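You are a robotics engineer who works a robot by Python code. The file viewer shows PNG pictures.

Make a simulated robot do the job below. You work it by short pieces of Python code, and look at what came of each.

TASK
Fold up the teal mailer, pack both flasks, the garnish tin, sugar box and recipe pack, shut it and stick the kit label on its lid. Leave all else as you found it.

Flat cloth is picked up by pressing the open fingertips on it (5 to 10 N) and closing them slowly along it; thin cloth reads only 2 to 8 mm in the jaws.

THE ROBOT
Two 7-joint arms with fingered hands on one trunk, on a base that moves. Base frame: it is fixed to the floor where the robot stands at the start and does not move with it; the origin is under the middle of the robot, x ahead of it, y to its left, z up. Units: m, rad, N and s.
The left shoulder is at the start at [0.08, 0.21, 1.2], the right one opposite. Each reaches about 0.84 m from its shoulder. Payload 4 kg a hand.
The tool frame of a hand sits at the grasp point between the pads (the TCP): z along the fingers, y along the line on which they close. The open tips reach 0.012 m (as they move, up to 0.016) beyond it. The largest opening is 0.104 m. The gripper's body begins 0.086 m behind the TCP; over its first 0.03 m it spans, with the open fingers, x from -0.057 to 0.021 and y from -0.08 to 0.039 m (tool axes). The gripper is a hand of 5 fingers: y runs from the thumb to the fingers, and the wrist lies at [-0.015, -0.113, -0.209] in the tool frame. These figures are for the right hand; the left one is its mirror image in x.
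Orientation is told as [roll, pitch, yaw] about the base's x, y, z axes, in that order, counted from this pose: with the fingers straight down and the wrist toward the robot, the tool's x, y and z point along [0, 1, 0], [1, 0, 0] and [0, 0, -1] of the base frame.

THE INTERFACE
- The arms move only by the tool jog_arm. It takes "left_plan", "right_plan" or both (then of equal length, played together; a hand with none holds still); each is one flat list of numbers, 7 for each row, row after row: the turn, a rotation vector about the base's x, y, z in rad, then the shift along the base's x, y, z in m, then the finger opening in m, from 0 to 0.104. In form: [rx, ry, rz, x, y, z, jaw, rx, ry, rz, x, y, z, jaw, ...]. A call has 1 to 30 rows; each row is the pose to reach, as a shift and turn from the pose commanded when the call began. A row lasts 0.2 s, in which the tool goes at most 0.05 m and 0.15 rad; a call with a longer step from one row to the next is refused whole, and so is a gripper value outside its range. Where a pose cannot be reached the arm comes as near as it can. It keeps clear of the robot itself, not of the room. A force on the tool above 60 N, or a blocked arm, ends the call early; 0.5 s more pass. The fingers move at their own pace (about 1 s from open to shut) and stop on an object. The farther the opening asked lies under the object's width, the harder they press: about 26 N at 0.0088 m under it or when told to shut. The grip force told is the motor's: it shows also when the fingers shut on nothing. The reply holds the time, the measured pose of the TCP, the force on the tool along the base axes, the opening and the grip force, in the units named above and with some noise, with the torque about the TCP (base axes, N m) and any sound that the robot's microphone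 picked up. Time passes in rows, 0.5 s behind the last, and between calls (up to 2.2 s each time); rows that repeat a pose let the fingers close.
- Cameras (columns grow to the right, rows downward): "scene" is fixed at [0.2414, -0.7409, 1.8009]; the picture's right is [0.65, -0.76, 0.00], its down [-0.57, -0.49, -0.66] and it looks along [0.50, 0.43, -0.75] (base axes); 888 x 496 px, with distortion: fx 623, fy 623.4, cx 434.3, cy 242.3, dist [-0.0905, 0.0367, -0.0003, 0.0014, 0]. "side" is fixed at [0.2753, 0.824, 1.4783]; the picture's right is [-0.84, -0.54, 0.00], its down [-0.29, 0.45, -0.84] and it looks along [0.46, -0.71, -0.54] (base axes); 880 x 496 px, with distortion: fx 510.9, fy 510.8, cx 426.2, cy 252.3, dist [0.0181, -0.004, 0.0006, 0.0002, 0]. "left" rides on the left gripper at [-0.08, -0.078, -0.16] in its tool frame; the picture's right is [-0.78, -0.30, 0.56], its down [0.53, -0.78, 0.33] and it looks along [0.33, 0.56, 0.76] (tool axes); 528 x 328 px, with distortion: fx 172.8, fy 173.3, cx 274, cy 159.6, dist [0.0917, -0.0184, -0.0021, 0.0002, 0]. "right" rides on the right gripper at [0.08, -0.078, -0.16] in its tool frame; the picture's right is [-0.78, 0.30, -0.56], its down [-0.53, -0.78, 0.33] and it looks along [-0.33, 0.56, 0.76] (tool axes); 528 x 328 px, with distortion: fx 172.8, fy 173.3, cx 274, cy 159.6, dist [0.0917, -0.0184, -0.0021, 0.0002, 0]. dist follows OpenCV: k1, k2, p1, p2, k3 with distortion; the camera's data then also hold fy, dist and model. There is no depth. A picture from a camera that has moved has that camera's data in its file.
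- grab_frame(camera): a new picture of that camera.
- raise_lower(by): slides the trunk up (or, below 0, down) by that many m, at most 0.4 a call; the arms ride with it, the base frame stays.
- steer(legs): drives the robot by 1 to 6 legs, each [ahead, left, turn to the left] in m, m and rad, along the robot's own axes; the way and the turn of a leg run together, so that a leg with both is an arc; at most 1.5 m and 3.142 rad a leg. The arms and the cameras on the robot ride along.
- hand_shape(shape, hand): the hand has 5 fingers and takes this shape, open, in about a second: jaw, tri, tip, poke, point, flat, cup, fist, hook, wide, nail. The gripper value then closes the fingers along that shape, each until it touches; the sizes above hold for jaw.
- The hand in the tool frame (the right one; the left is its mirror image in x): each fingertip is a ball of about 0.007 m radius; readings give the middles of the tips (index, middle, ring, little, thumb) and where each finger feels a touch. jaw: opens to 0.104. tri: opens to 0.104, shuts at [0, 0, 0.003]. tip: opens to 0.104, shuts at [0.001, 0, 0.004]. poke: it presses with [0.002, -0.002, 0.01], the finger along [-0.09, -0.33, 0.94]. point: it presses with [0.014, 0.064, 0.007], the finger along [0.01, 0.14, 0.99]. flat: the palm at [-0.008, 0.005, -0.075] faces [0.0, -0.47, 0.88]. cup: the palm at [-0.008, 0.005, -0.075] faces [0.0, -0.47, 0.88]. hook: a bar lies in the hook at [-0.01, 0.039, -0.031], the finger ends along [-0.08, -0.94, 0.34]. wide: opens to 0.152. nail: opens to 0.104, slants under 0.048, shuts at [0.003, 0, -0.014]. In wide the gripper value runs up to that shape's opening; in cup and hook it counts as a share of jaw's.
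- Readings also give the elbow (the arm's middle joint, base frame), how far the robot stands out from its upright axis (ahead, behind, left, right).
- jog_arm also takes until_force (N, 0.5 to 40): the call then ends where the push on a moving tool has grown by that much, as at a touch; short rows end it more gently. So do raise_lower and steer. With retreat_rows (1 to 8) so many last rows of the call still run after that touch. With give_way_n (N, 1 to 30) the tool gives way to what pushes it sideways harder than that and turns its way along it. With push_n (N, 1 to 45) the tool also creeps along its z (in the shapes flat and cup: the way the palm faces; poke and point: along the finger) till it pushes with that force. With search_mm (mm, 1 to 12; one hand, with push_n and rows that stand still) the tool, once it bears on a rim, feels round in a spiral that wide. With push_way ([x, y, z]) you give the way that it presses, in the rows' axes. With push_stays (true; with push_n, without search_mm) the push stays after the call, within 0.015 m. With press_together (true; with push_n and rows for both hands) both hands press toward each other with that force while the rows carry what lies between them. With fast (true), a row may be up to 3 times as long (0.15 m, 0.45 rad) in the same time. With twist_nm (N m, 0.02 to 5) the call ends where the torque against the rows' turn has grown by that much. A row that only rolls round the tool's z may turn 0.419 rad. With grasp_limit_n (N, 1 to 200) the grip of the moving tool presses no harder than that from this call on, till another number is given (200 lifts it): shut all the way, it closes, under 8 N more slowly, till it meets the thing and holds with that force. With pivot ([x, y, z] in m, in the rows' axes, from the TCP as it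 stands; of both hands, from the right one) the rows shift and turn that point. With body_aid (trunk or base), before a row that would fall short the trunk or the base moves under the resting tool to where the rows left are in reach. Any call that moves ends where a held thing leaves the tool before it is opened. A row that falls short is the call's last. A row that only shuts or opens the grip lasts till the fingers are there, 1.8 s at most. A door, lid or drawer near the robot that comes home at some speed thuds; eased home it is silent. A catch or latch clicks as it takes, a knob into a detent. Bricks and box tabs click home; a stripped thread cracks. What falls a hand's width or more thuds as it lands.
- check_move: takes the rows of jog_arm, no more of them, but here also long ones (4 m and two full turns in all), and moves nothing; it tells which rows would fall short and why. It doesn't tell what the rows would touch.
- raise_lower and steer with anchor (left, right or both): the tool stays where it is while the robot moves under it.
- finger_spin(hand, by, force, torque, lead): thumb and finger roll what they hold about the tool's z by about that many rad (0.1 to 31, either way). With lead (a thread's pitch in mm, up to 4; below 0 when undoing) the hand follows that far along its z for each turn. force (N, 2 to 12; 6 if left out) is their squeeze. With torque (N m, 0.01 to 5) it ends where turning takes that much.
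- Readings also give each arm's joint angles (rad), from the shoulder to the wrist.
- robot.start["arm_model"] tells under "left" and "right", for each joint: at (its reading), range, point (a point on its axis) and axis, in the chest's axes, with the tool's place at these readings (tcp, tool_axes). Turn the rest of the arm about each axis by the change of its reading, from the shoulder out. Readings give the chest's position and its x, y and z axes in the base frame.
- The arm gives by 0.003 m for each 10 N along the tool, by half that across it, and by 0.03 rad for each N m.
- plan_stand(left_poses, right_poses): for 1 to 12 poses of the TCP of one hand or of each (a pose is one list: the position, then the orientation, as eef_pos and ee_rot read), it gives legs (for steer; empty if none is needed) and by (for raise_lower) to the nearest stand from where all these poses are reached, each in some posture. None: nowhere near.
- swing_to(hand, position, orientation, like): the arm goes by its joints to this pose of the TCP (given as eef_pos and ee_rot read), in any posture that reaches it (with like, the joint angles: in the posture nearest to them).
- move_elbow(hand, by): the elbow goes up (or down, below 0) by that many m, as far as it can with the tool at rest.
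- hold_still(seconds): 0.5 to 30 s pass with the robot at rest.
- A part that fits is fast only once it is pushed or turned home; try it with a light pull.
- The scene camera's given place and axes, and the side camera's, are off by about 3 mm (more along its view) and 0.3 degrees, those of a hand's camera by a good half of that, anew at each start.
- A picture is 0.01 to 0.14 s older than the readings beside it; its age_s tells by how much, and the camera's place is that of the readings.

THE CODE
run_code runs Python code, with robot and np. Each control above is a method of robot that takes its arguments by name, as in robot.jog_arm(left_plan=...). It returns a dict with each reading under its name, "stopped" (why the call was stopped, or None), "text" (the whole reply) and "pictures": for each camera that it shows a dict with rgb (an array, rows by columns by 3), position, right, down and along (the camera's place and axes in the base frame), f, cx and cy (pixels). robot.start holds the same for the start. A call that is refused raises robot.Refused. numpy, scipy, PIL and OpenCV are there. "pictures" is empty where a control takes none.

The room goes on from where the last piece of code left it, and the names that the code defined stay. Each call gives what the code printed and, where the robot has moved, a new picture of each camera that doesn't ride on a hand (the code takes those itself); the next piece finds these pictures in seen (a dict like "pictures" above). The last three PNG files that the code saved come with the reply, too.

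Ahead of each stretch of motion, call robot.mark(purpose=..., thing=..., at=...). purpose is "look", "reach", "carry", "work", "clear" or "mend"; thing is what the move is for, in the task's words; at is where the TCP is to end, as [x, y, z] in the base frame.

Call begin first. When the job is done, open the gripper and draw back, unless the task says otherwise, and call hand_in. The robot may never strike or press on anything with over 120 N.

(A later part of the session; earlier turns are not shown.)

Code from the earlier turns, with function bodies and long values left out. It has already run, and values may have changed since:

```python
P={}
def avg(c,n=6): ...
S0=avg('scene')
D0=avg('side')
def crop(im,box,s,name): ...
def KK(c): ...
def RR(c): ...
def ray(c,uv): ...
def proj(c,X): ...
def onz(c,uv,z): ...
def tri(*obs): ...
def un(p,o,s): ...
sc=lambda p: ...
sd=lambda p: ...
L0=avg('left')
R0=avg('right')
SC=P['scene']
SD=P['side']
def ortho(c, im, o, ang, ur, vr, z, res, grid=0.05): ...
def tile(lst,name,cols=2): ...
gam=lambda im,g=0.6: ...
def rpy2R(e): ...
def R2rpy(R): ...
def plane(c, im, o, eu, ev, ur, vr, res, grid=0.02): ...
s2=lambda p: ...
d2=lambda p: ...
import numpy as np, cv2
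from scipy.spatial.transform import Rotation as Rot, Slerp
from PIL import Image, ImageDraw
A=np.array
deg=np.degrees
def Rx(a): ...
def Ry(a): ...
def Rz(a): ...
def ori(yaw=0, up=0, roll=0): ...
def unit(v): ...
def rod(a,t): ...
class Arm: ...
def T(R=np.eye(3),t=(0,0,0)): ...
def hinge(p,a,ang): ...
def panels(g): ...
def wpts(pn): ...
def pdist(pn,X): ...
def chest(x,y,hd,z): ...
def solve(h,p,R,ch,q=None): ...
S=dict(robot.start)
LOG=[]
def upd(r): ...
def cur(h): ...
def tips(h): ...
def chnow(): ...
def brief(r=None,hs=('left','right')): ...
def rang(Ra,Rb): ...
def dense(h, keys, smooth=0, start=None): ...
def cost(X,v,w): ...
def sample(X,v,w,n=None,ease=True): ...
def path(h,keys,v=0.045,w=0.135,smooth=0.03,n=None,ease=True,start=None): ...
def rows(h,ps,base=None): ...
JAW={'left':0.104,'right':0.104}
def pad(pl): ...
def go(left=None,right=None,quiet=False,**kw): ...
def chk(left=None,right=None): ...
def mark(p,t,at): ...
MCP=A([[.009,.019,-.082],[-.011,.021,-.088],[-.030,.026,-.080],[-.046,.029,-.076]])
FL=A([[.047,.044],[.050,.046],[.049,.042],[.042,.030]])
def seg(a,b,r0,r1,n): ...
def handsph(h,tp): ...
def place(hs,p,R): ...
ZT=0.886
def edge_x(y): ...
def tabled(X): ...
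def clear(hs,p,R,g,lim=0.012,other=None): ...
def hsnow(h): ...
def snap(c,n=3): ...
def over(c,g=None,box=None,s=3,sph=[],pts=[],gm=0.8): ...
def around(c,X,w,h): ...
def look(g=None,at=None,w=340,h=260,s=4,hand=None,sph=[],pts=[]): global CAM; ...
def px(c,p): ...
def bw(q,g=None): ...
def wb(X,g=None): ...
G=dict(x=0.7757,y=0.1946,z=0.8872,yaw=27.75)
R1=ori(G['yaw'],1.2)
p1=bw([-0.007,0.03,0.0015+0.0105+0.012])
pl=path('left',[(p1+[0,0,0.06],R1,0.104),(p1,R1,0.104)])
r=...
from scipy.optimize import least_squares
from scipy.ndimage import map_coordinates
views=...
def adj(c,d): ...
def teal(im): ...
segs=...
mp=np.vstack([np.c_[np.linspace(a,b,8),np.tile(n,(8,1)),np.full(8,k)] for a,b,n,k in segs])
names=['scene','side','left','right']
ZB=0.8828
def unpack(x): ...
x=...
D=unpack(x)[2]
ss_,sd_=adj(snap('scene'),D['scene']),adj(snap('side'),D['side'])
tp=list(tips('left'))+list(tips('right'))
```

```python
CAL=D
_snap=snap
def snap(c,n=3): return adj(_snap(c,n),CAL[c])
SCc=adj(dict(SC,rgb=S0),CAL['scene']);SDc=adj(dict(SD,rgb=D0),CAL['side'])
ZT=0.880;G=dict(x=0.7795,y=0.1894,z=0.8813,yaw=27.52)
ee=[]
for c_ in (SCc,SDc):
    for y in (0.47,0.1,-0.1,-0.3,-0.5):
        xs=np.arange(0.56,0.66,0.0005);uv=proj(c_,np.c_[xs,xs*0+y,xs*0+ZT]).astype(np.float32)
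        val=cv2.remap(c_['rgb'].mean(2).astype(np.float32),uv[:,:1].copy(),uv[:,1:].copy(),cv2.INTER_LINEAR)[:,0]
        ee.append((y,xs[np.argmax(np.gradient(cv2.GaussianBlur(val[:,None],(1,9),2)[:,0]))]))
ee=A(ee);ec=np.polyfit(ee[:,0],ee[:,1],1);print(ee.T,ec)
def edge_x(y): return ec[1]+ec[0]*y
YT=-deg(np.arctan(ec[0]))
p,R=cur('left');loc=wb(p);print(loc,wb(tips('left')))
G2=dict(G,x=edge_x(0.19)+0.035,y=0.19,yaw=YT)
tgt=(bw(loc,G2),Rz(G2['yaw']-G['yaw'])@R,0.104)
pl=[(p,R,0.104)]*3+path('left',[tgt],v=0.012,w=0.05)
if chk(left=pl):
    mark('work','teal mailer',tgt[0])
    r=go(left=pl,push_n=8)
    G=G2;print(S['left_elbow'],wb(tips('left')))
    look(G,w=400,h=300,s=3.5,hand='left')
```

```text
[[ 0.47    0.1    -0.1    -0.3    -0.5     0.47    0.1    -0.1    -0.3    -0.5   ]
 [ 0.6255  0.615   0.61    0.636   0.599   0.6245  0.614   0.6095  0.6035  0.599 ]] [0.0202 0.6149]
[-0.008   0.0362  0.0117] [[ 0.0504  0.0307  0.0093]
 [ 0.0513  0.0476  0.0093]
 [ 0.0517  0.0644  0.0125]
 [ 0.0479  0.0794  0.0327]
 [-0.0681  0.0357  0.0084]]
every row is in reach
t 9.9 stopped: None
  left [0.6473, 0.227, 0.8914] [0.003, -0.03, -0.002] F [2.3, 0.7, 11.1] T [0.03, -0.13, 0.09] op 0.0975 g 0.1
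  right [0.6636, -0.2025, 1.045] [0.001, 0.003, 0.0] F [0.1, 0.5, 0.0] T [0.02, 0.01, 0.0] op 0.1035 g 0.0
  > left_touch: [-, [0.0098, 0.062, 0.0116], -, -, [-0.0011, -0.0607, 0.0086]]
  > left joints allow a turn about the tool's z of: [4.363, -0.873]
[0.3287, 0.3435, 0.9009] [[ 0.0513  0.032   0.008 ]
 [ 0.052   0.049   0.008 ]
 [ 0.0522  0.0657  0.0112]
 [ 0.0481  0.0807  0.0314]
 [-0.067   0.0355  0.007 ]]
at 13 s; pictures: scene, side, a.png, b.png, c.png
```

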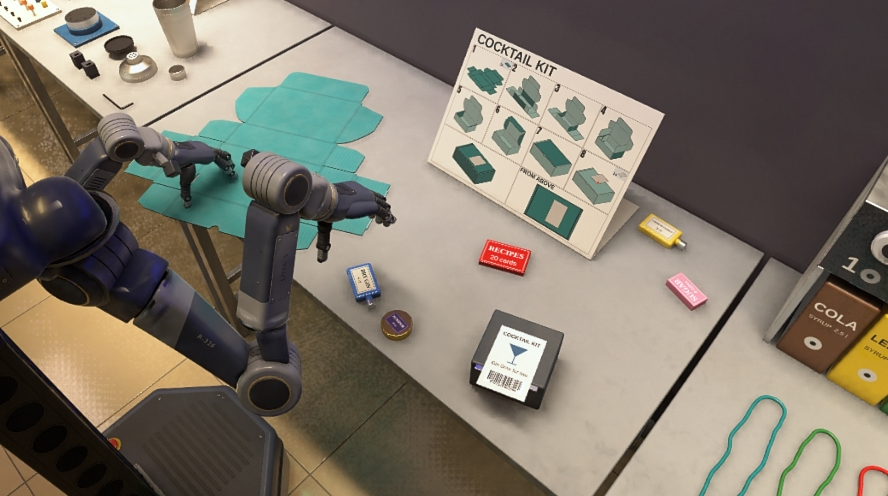

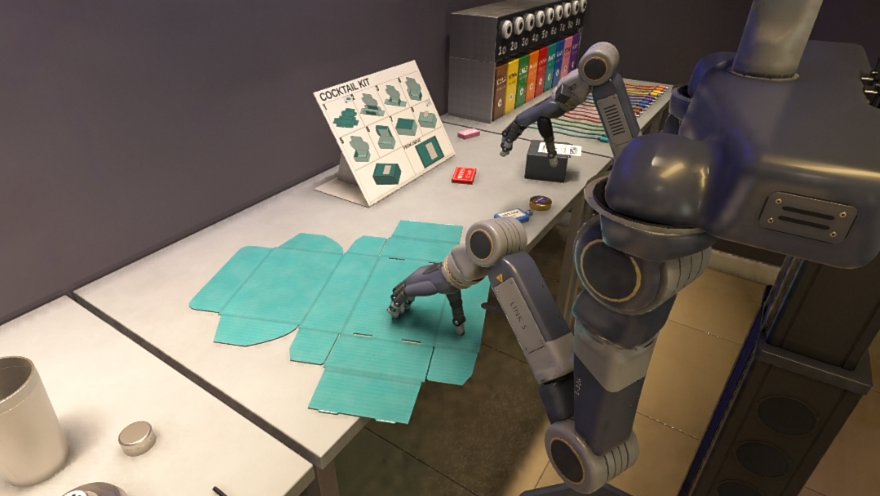

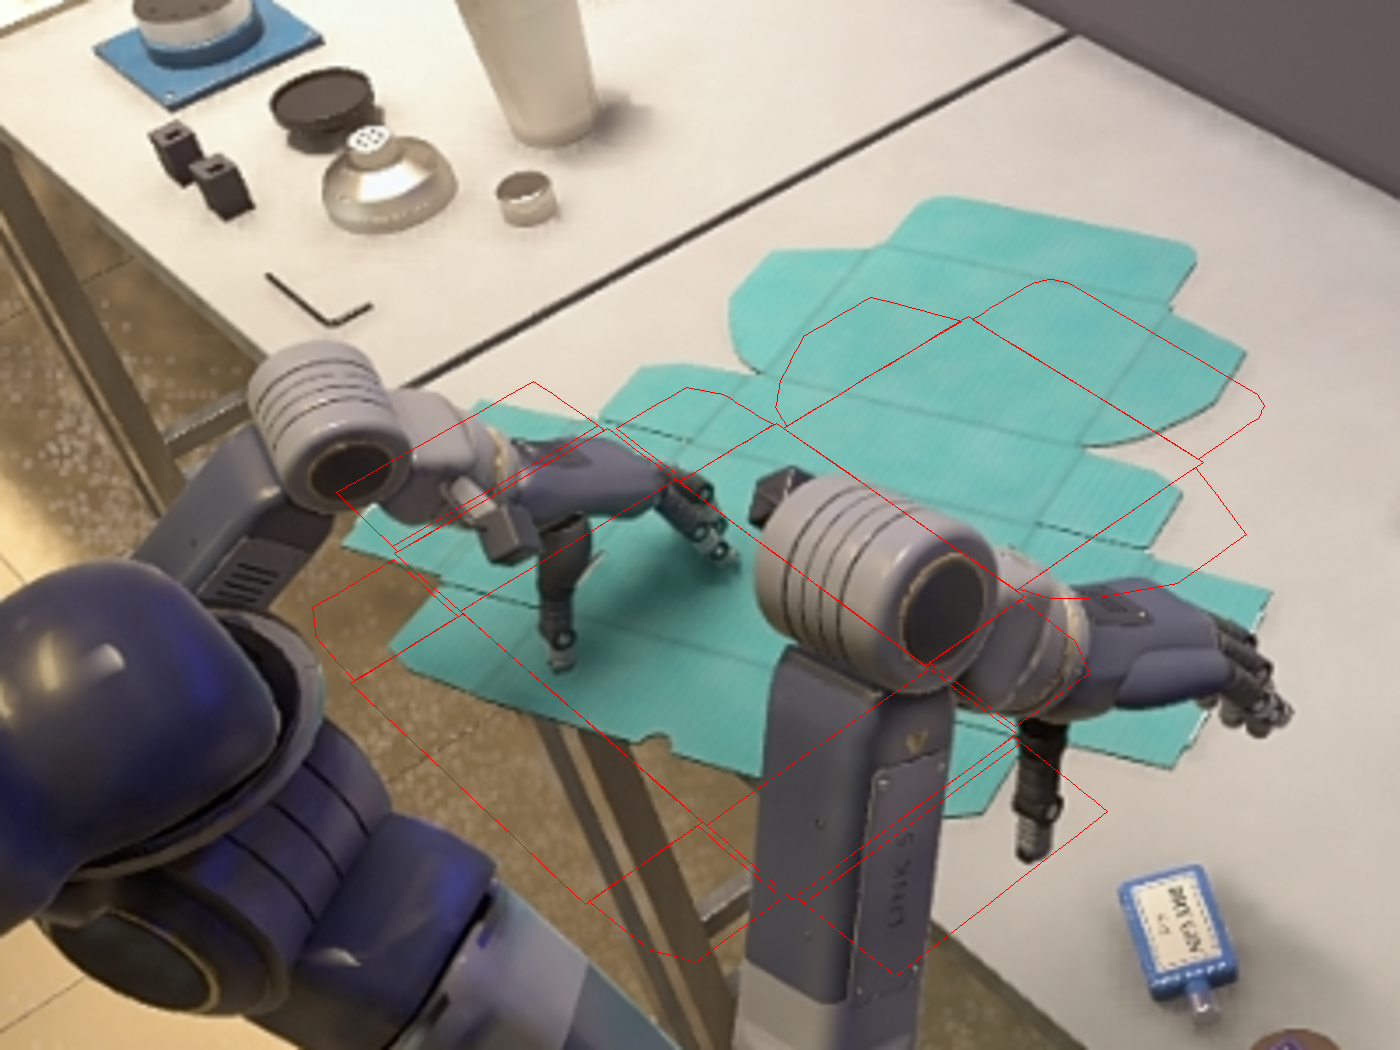

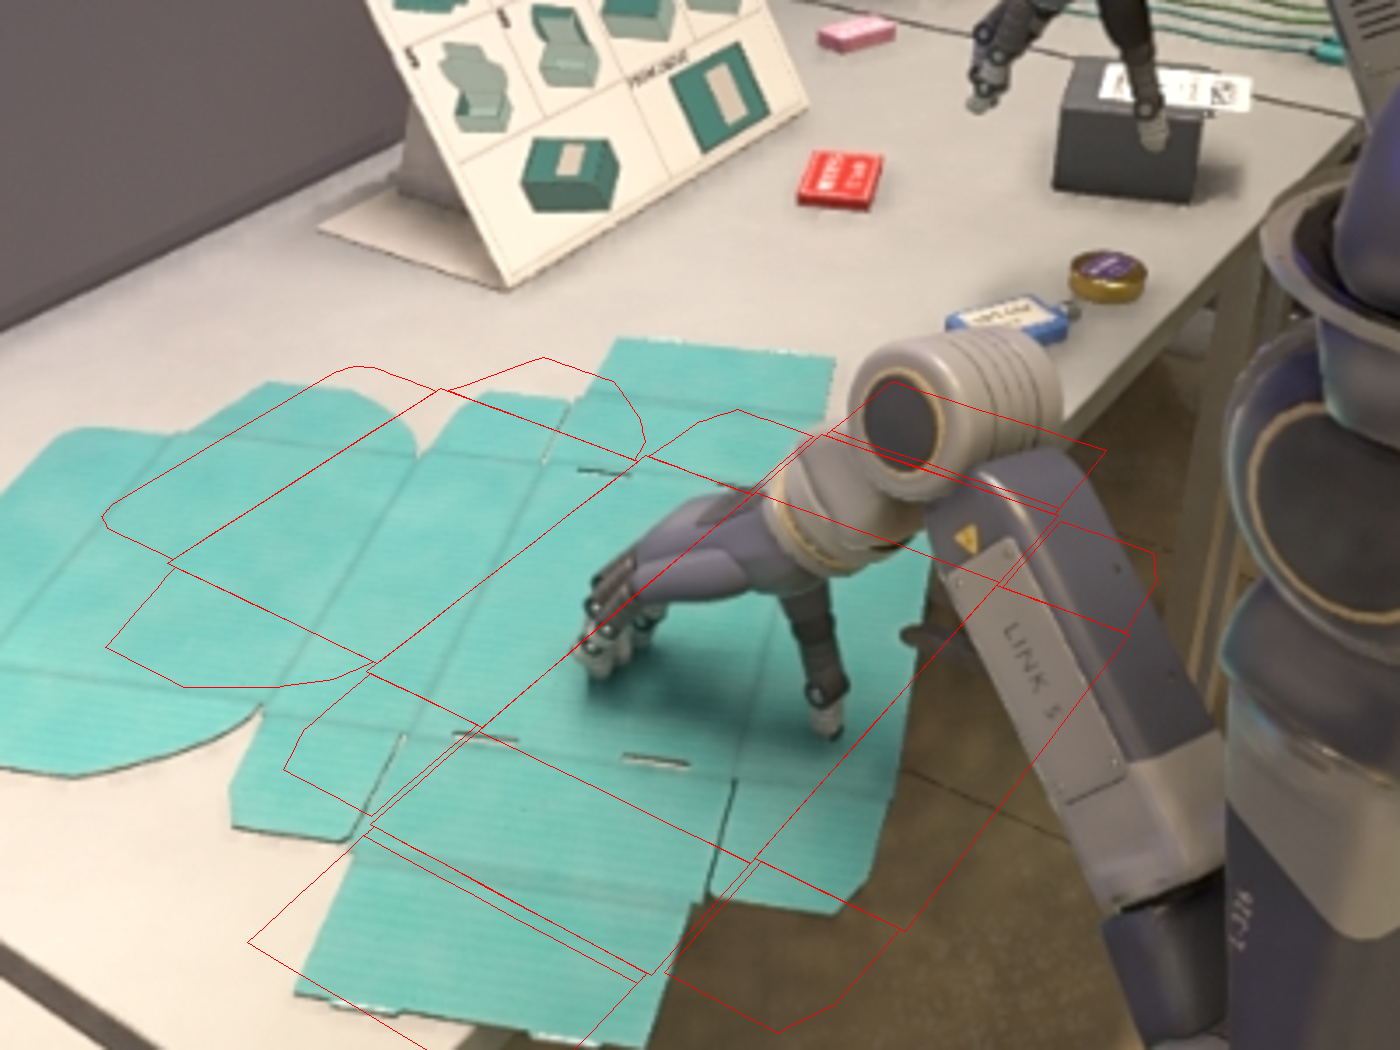

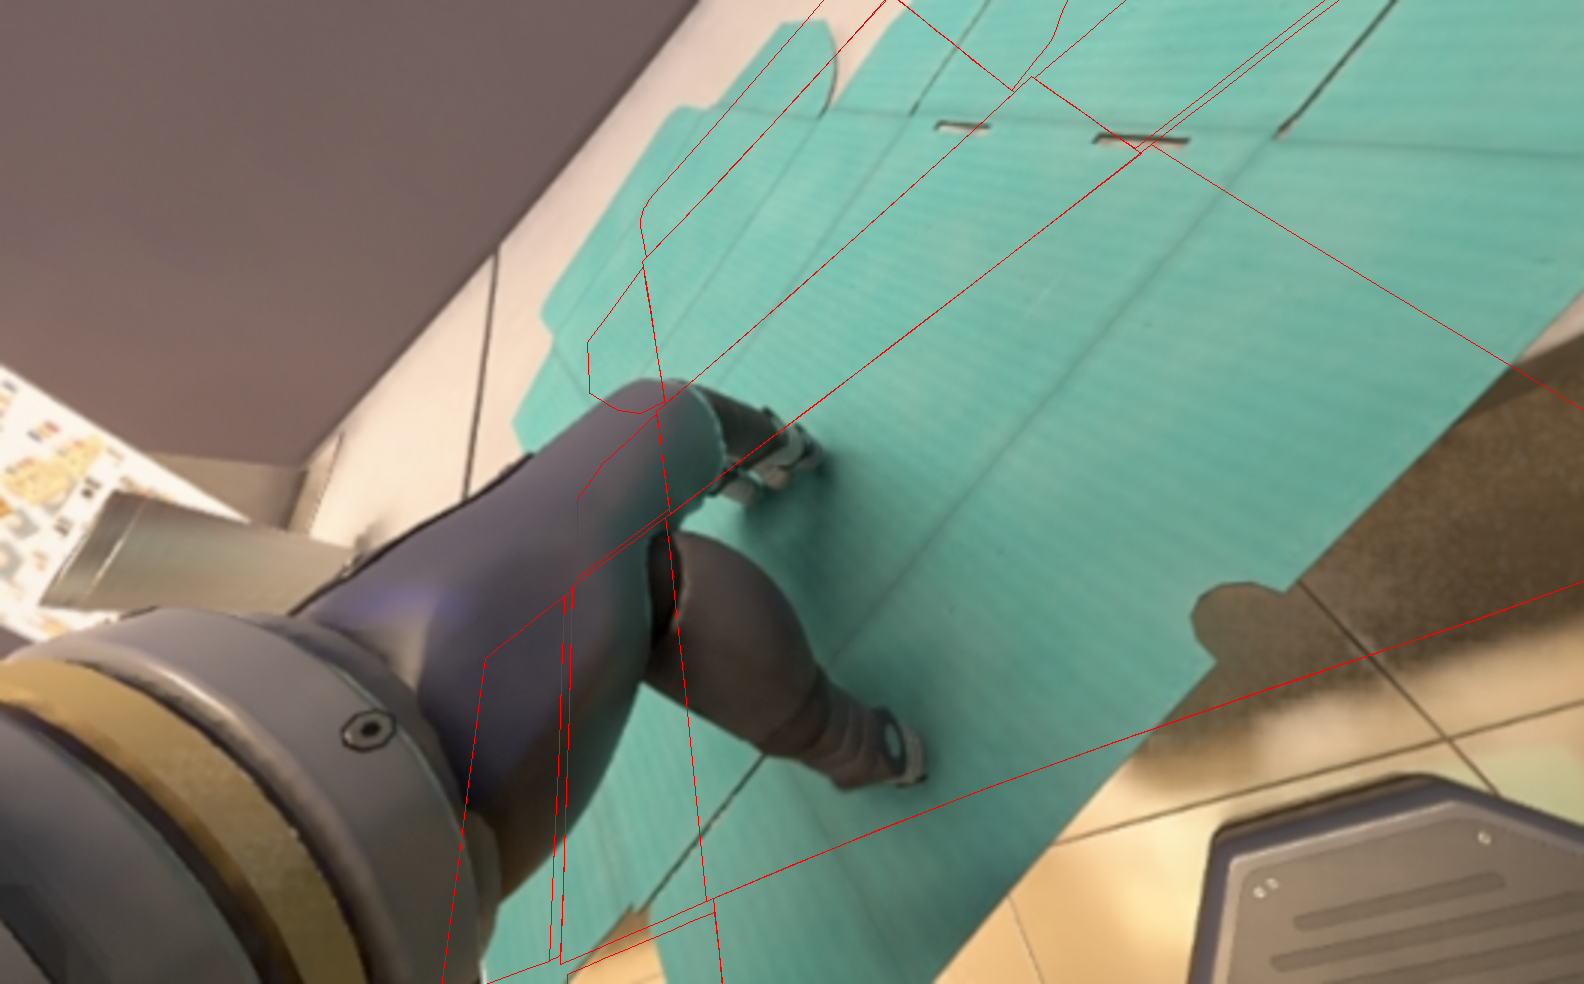

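```python
ec=np.polyfit(np.delete(ee[:,0],3),np.delete(ee[:,1],3),1);YT=-deg(np.arctan(ec[0]));print(ec,YT)
def fitpts(g,free,obs,prior={}):
    # obs: (panel,(u,v),cam name,(x,y) in the last look picture)
    O=[(n,A([q[0],q[1],0.]),)+px(c,p) for n,q,c,p in obs]
    def res(x):
        gg=dict(g,**dict(zip(free,x)));pn=panels(gg)
        r=[proj(c,pn[n][0][:3,:3]@q+pn[n][0][:3,3])[0]-uv for n,q,c,uv in O]
        return np.r_[np.concatenate(r),[(gg[k]-g.get(k,0))/s for k,s in prior.items()]]
    so=least_squares(res,[g.get(k,0.) for k in free],x_scale=[.001 if k in 'xyz' else .3 for k in free],loss='soft_l1')
    print({k:round(float(v),4) for k,v in zip(free,so.x)},'res',np.hypot(*so.fun[:2*len(O)].reshape(-1,2).T).round(1))
    return dict(g,**{k:float(v) for k,v in zip(free,so.x)})
G=fitpts(dict(G,yaw=23),['x','y','yaw'],[('bot',(.0755,-.288),'scene',(1272,592)),('bot',(-.0755,-.288),'scene',(1172,768)),('bot',(-.0755,.288),'scene',(342,545)),('bot',(.0755,.288),'scene',(480,401)),('bot',(.287,-.186),'scene',(1245,353)),
 ('bot',(.0755,.288),'side',(295,994)),('bot',(.0755,-.288),'side',(617,339)),('bot',(-.0755,-.288),'side',(835,357)),('bot',(.044,.121),'side',(485,737)),('bot',(-.044,.121),'side',(656,760))])
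mark('reach','teal mailer',bw([0.084,-0.2075,0.02]))
r=upd(robot.hand_shape(shape='flat',hand='right'));print(r['text'])
c=snap('right');s_=snap('scene');d_=snap('side');X=place(hsnow('right'),*cur('right'))
tile([(over(s_,None,around(s_,cur('right')[0]+[0,0,.08],200,150),4,[X],gm=.6),None,1),(over(d_,None,around(d_,cur('right')[0]+[0,0,.08],200,150),4,[X],gm=.6),None,1),(over(c,None,None,1.5,gm=.6),None,1)],'a.png')
```

```text
[0.0269 0.6122] -1.5384991832059278
{'x': 0.7341, 'y': 0.1905, 'yaw': 21.5409} res [0.1 0.4 0.7 0.1 0.8 0.5 0.3 0.6 0.5 0.8]
time_s: 14.0
left_eef_pos: [0.6459, 0.2271, 0.8931]
left_ee_rot: [0.001, -0.027, -0.005]
left_contact_force: [0.1, 0.1, 11.6]
left_wrist_torque: [0.02, 0.0, 0.16]
left_opening: 0.0951
left_grasp_force: 0.0
left_shape: jaw
left_fingertips: [[-0.0059, 0.0583, 0.0038], [0.011, 0.0593, 0.0039], [0.0278, 0.0599, 0.0008], [0.0429, 0.0567, -0.0195], [-0.0009, -0.0577, 0.0011]]
left_touch: [-, [0.0093, 0.0613, 0.0118], -, -, [-0.0034, -0.0635, 0.0078]]
left_joint angles: [-0.325, 0.054, -0.127, 2.176, -0.269, -1.606, 0.353]
left_elbow: [0.3287, 0.3435, 0.9009]
right_eef_pos: [0.6633, -0.2025, 1.0452]
right_ee_rot: [0.001, 0.003, 0.0]
right_contact_force: [0.3, -0.4, 0.5]
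right_wrist_torque: [-0.03, 0.0, 0.03]
right_opening: 0.0001
right_grasp_force: 0.0
right_shape: flat
right_fingertips: [[0.0111, 0.0925, -0.0186], [-0.0096, 0.104, -0.0176], [-0.0316, 0.0949, -0.0211], [-0.0541, 0.0737, -0.032], [0.0489, 0.052, -0.0448]]
right_joint angles: [1.044, 0.838, -0.562, 2.093, 0.799, -2.011, 0.143]
right_elbow: [0.4251, -0.2686, 0.988]
trunk travel left (down, up): [-0.575, 0.265]
robot x, y, heading: [0.2444, 0.1298, -0.0]
stands out: [0.53, 0.27, 0.291, 0.469]
chest position: [0.2485, 0.128, 1.2008]
chest axes: [[1.0, -0.0002, -0.0009], [0.0002, 1.0, 0.0011], [0.0009, -0.0011, 1.0]]
at 16 s; pictures: scene, side, a.png
```

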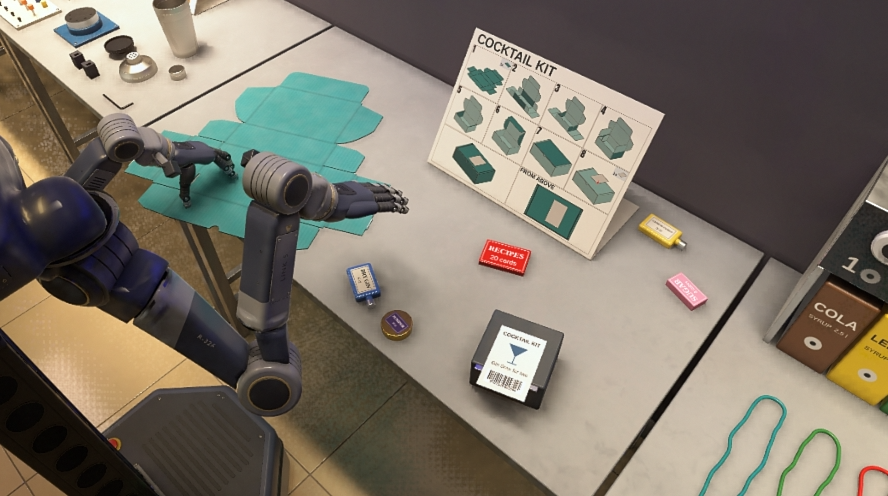

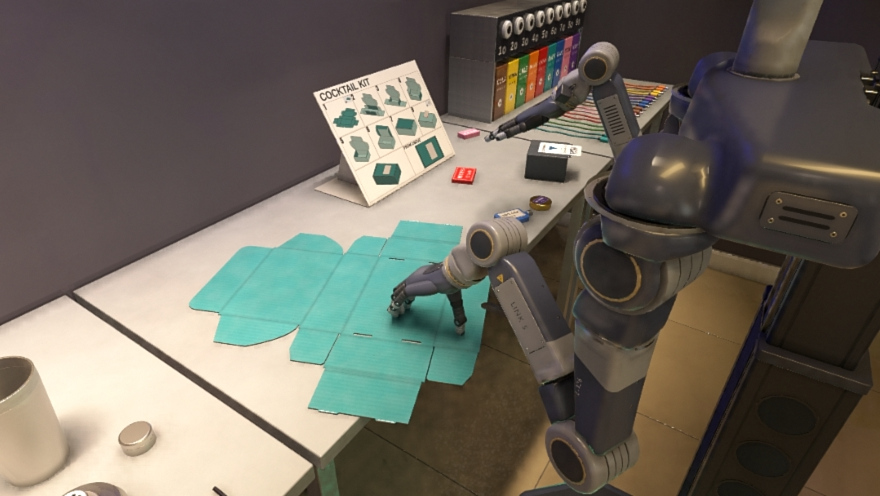

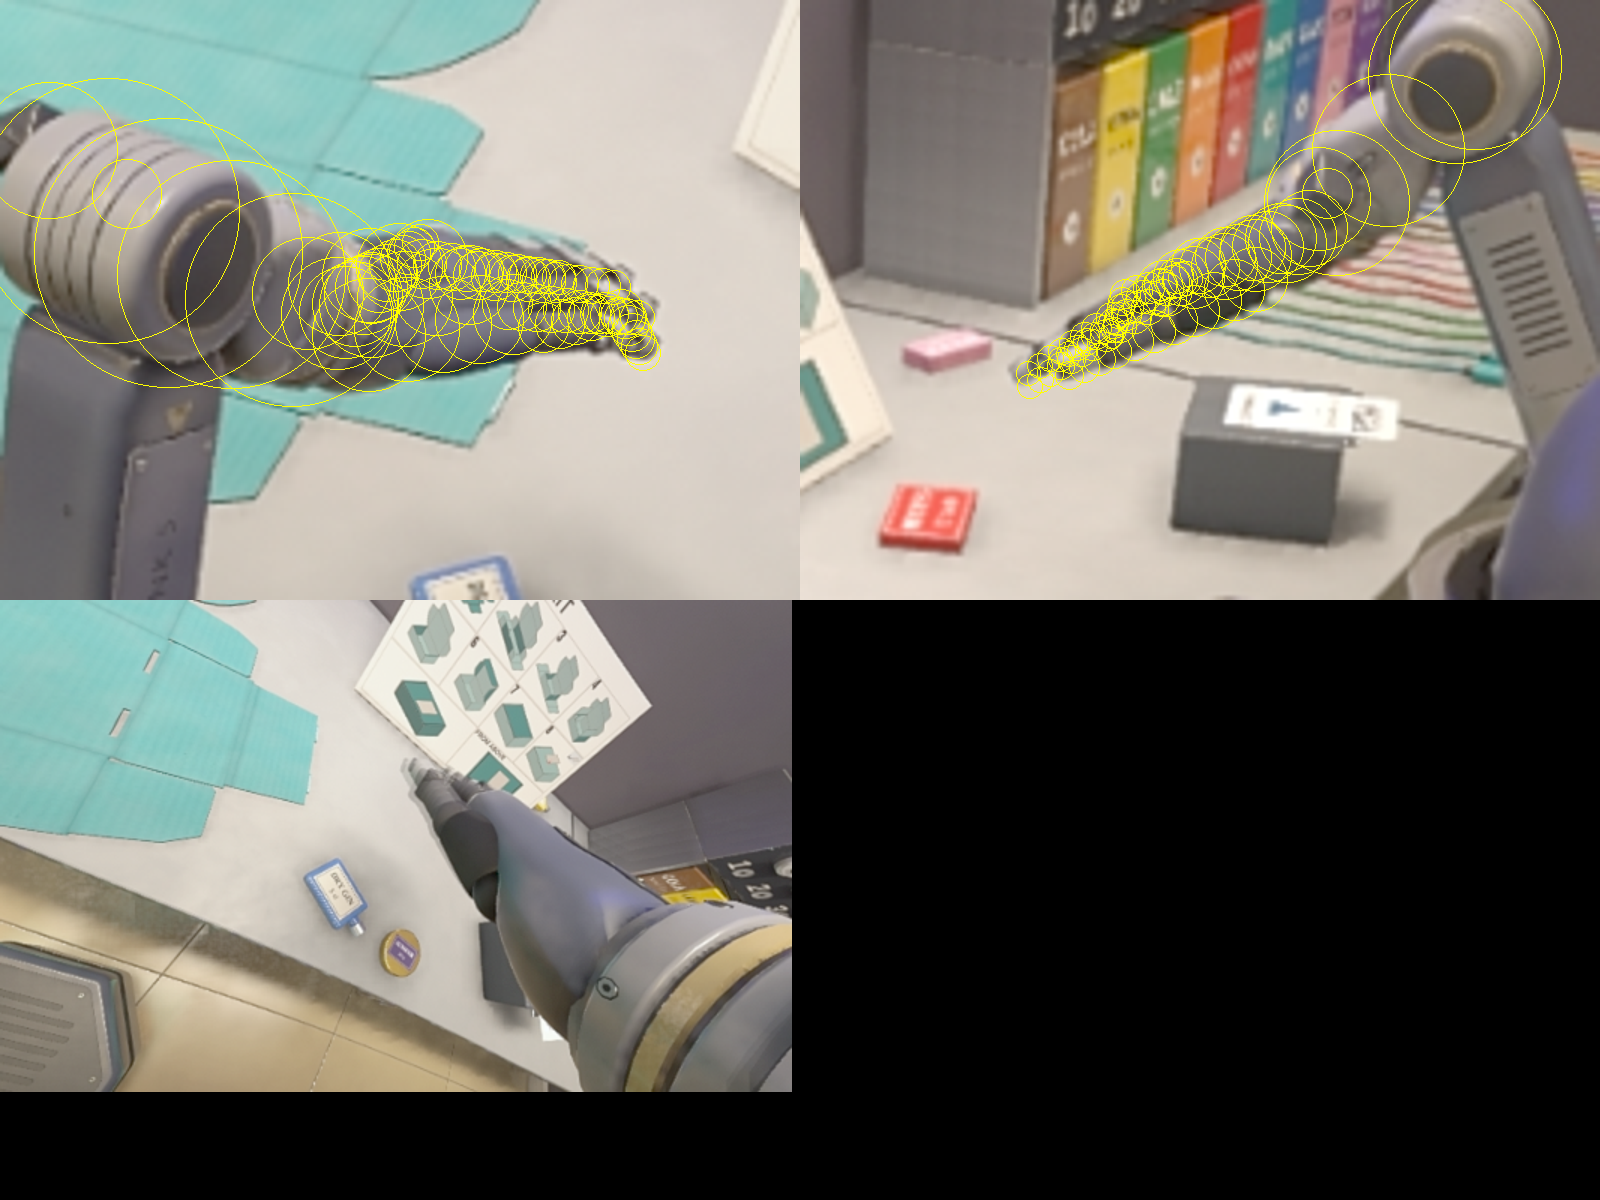

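```python
from scipy.optimize import minimize
pn0=panels(dict(x=0,y=0,z=0));gu,gv=np.meshgrid(np.arange(-.16,.4,.012),np.arange(-.3,.3,.012));Q=np.c_[gu.ravel(),gv.ravel(),0*gu.ravel()]
Q=Q[np.min([pdist(p,Q) for p in pn0.values()],0)<-0.001];print(len(Q)*.012**2,Q.mean(0))
def simpull(g,c,end,n=25):
    g=dict(g);c=A([c[0],c[1],0.]);st=(A(end)-bw(c,g)[:2])/n
    for i in range(n):
        W=bw_all(Q,g)[:,:2];W[:,0]=np.maximum(W[:,0],edge_x(W[:,1]));P_=bw(c,g)[:2];r=W-P_
        ws=np.linspace(-.06,.06,241);pw=[np.hypot(st[0]-w*r[:,1],st[1]+w*r[:,0]).sum() for w in ws];w=ws[np.argmin(pw)]
        g['yaw']+=deg(w);o=P_+st-(Rz(g['yaw'])@c)[:2];g['x'],g['y']=o
    return g
def bw_all(Q,g): return Q@Rz(g['yaw']).T+[g['x'],g['y'],g['z']]
print(bw([.084,-.2075,0]))
for c in ((.084,-.2075),):
  for end in ((.73,-.02),(.73,0.0),(.73,0.02),(.73,0.04),(.72,0.02),(.73,-.04)):
    g=simpull(G,c,end);print(c,end,{k:round(float(v),3) for k,v in g.items()},'edge u',round(edge_x(g['y'])-g['x'],3))
for c,end in (((.3,-.165),(.95,.03)),((.323,-.118),(.975,.07)),((.323,-.118),(.975,.1)),((.323,-.118),(.975,.04))):
    g=simpull(G,c,end);print(c,end,{k:round(float(v),3) for k,v in g.items()},'edge u',round(edge_x(g['y'])-g['x'],3))
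```

```text
0.221616 [0.0824 0.     0.    ]
[0.8884 0.0283 0.8813]
(0.084, -0.2075) (0.73, -0.02) {'x': 0.659, 'y': 0.192, 'z': 0.881, 'yaw': -3.526} edge u -0.042
(0.084, -0.2075) (0.73, 0.0) {'x': 0.656, 'y': 0.211, 'z': 0.881, 'yaw': -2.81} edge u -0.038
(0.084, -0.2075) (0.73, 0.02) {'x': 0.656, 'y': 0.231, 'z': 0.881, 'yaw': -2.724} edge u -0.038
(0.084, -0.2075) (0.73, 0.04) {'x': 0.655, 'y': 0.251, 'z': 0.881, 'yaw': -2.581} edge u -0.036
(0.084, -0.2075) (0.72, 0.02) {'x': 0.651, 'y': 0.233, 'z': 0.881, 'yaw': -4.185} edge u -0.033
(0.084, -0.2075) (0.73, -0.04) {'x': 0.662, 'y': 0.173, 'z': 0.881, 'yaw': -4.242} edge u -0.045
(0.3, -0.165) (0.95, 0.03) {'x': 0.654, 'y': 0.202, 'z': 0.881, 'yaw': -1.349} edge u -0.036
(0.323, -0.118) (0.975, 0.07) {'x': 0.653, 'y': 0.191, 'z': 0.881, 'yaw': -0.518} edge u -0.036
(0.323, -0.118) (0.975, 0.1) {'x': 0.646, 'y': 0.2, 'z': 0.881, 'yaw': 3.178} edge u -0.028
(0.323, -0.118) (0.975, 0.04) {'x': 0.662, 'y': 0.182, 'z': 0.881, 'yaw': -4.271} edge u -0.045
at 16 s; pictures: none, as the robot has not moved
```

```python
def tp_(loc,X,R,j=0.): return (A(X,float)-R@A(loc),R,j)
def tipkeys(loc,K,n=8):
    # K: list of (point,R,jaw); straight lines of the point loc
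    o=[]
    for a,b in zip(K[:-1],K[1:]):
        sl=Slerp([0,1],Rot.from_matrix([a[1],b[1]]))
        for t in np.arange(1,n+1)/n:o.append(tp_(loc,A(a[0])*(1-t)+A(b[0])*t,sl(t).as_matrix(),a[2]*(1-t)+b[2]*t))
    return o
def both(L,R_,**kw):
    n=max(len(path('left',L,**kw)),len(path('right',R_,**kw)));return path('left',L,n=n,**kw),path('right',R_,n=n,**kw)
MID=A(S['right_fingertips'][1]);JAW['right']=0.104
Ra=ori(40,-18);Xa=bw([0.092,-0.214,0]);Xa[2]=ZT+0.007+0.008
Gt=dict(G,x=0.657,y=0.2,yaw=-3)
Lk=[(cur('left')[0]+[0,0,0.02],cur('left')[1],0.104),(bw([-0.007,0.03,0.04],Gt),ori(-2,1.2),0.104)]
Rk=[tp_(MID,Xa+[-0.01,-0.01,0.05],Ra,.104),tp_(MID,Xa,Ra,.104)]
a,b=both(Lk,Rk,smooth=0.015)
print(clear(hsnow('right'),*Rk[-1][:2],G))
pull=path('right',tipkeys(MID,[(Xa,Ra,.104),(A([0.73,-0.01,Xa[2]]),ori(75,-18),.104)]),v=0.015,w=0.06,smooth=0,start=Rk[-1])
if chk(left=a,right=b) and chk(right=b+pull):
    mark('reach','teal mailer',Rk[-1][0]-[0,0,0.008])
    go(left=a,right=b)
    print(S['right_fingertips'],S['right_opening'],tips('right')[1],Xa)
    r=go(right=path('right',[(Rk[-1][0]-[0,0,0.012],Ra,0.104)],v=0.003,ease=False),until_force=2)
    print(S['right_fingertips'],wb(tips('right')),S['right_joint angles'])
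    look(G,at=Xa,w=200,h=150,s=5,hand='right')
```

```text
eBR-midT:10 sR-idxT:10 bR-midT:11 iR-midT:11 table-midT:8
every row is in reach
every row is in reach
t 21.1 stopped: None
  left [0.6519, 0.2298, 0.9158] [0.004, -0.016, -0.041] F [0.1, 0.0, -0.3] T [-0.05, -0.04, -0.01] op 0.0989 g 0.1
  right [0.8112, -0.0333, 0.9106] [0.001, 0.315, 0.696] F [-0.1, 1.1, -0.3] T [0.0, -0.05, 0.0] op 0.0001 g 0.1
  > left joints allow a turn about the tool's z of: [4.189, -0.698]
  > right joints allow a turn about the tool's z of: [2.443, -1.222]
[[0.0116, 0.0979, -0.0257], [-0.0103, 0.1054, -0.0195], [-0.0323, 0.0977, -0.0241], [-0.0549, 0.075, -0.0362], [0.04, 0.0559, -0.0462]] 0.0001 [0.8994 0.0269 0.8965] [0.8983 0.0252 0.895 ]
t 22.5 stopped: None
  left [0.6517, 0.2296, 0.9157] [0.004, -0.016, -0.041] F [-0.7, 0.1, 0.5] T [-0.01, 0.02, -0.02] op 0.0989 g 0.0
  right [0.8125, -0.0349, 0.8992] [-0.001, 0.311, 0.696] F [-1.4, 0.3, 1.7] T [0.09, -0.12, 0.0] op 0.0001 g 0.0
  > right_touch: [-, [-0.0095, 0.1079, -0.0144], -, -, -]
  > right joints allow a turn about the tool's z of: [2.443, -1.222]
[[0.0116, 0.0979, -0.0257], [-0.0098, 0.1076, -0.0205], [-0.0323, 0.0977, -0.0241], [-0.0549, 0.075, -0.0362], [0.04, 0.0559, -0.0462]] [[ 0.0824 -0.1956  0.0124]
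 [ 0.0964 -0.2135  0.0045]
 [ 0.0956 -0.2375  0.011 ]
 [ 0.0857 -0.2645  0.0295]
 [ 0.0415 -0.1792  0.0447]] [0.522, 1.054, -1.044, 1.251, 0.958, -1.506, -0.197]
at 22 s; pictures: scene, side, a.png, b.png, c.png
```

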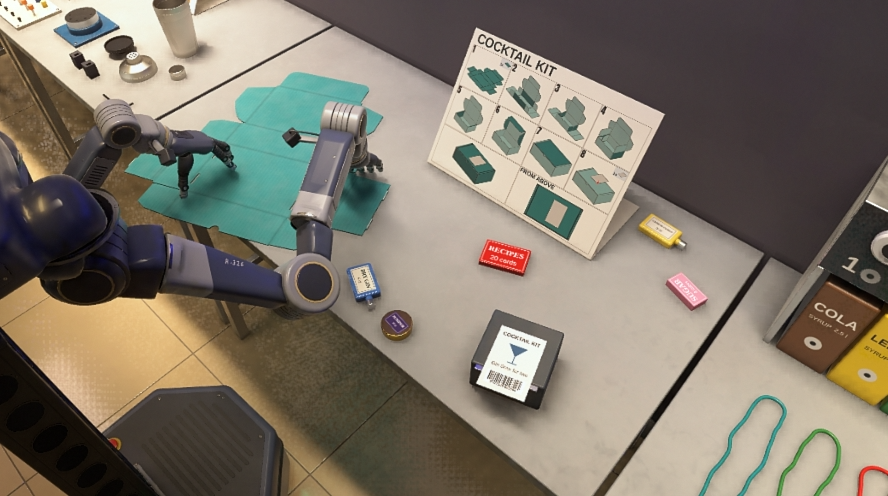

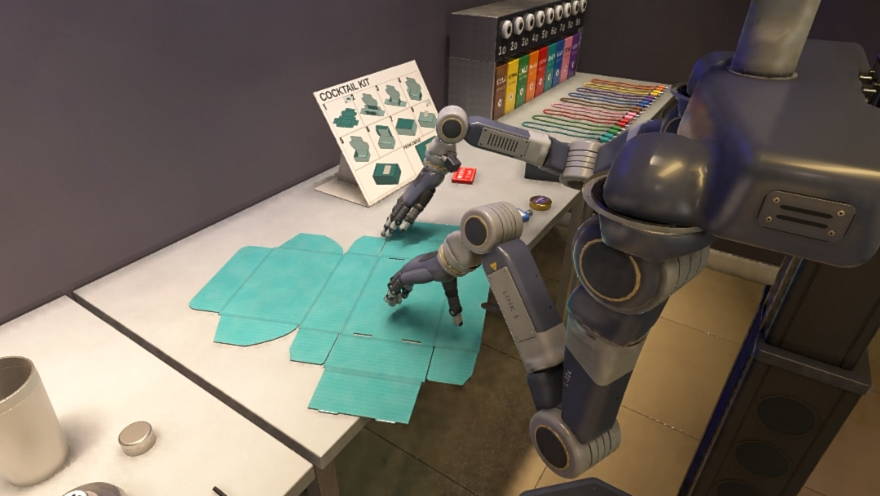

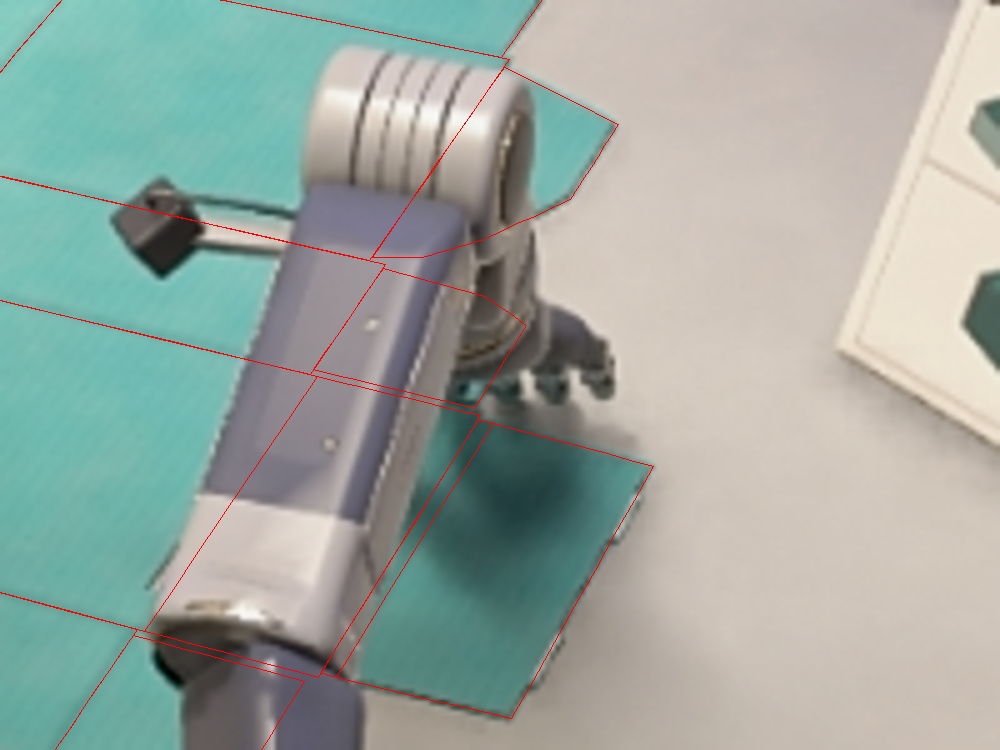

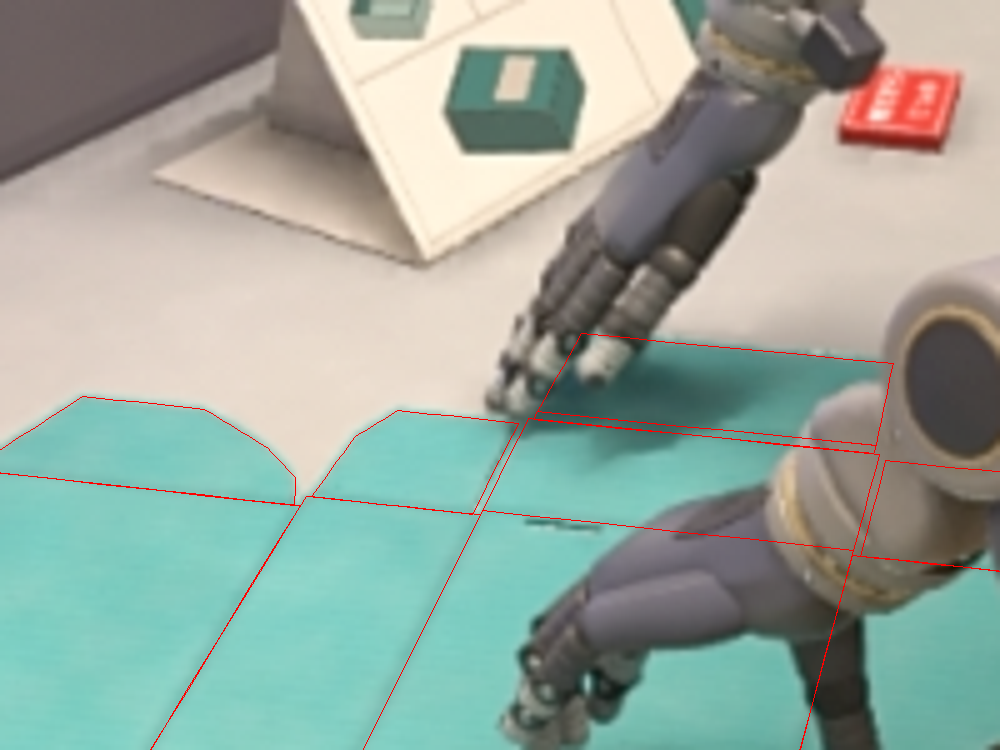

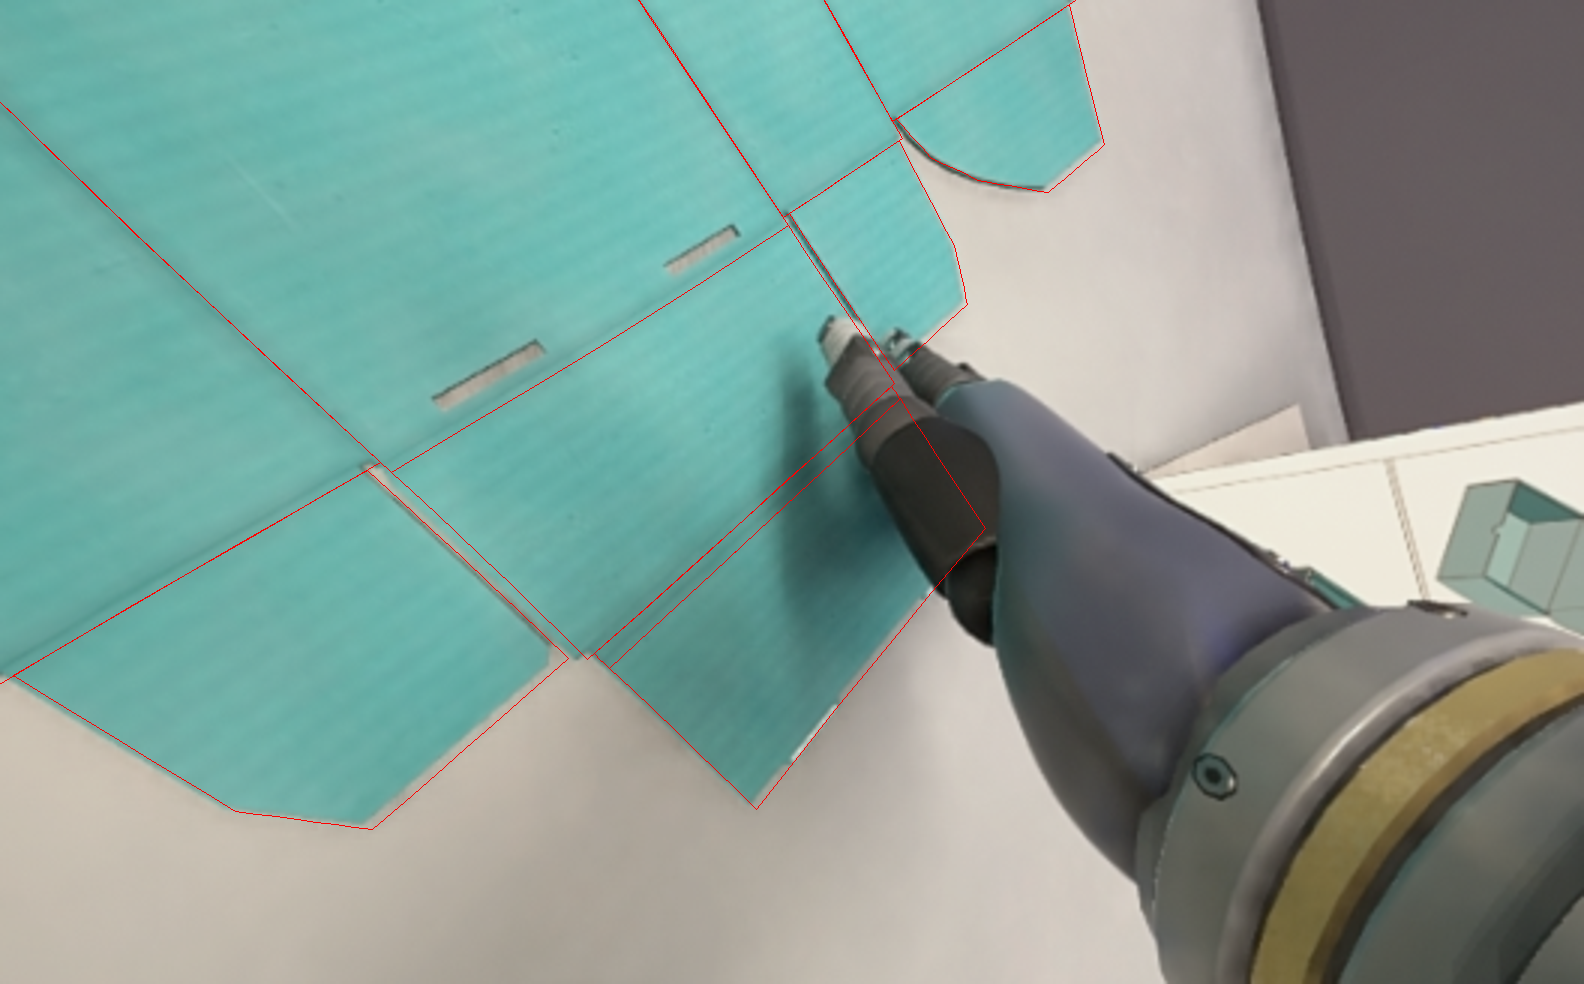

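```python
MID=A(S['right_fingertips'][1]);X0=tips('right')[1];Rc=cur('right')[1]
pull=path('right',tipkeys(MID,[(X0,Rc,.104),(A([0.73,-0.014,X0[2]]),ori(72,-18),.104)]),v=0.016,w=0.06,smooth=0)
mark('work','teal mailer',pull[-1][0])
r=go(right=pull,push_n=2,push_way=[0,0,-1])
G=Gt;print(tips('right')[1],S['right_joint angles'])
look(G,w=400,h=300,s=3,hand='right')
```

```text
t 25.1 stopped: None
  left [0.6519, 0.2295, 0.9156] [0.004, -0.016, -0.041] F [0.1, -0.5, 0.6] T [0.0, 0.0, 0.0] op 0.0989 g 0.1
  right [0.6871, -0.1144, 0.8992] [-0.005, 0.303, 1.259] F [0.9, 0.4, 1.2] T [0.26, -0.16, -0.11] op 0.0001 g 0.0
  > right_touch: [-, [-0.0107, 0.1078, -0.0141], -, -, -]
  > right joints allow a turn about the tool's z of: [4.712, -2.618]
[ 0.7302 -0.0161  0.8861] [0.974, 0.881, -1.131, 1.674, 1.122, -1.74, -0.798]
at 25 s; pictures: scene, side, a.png, b.png, c.png
```

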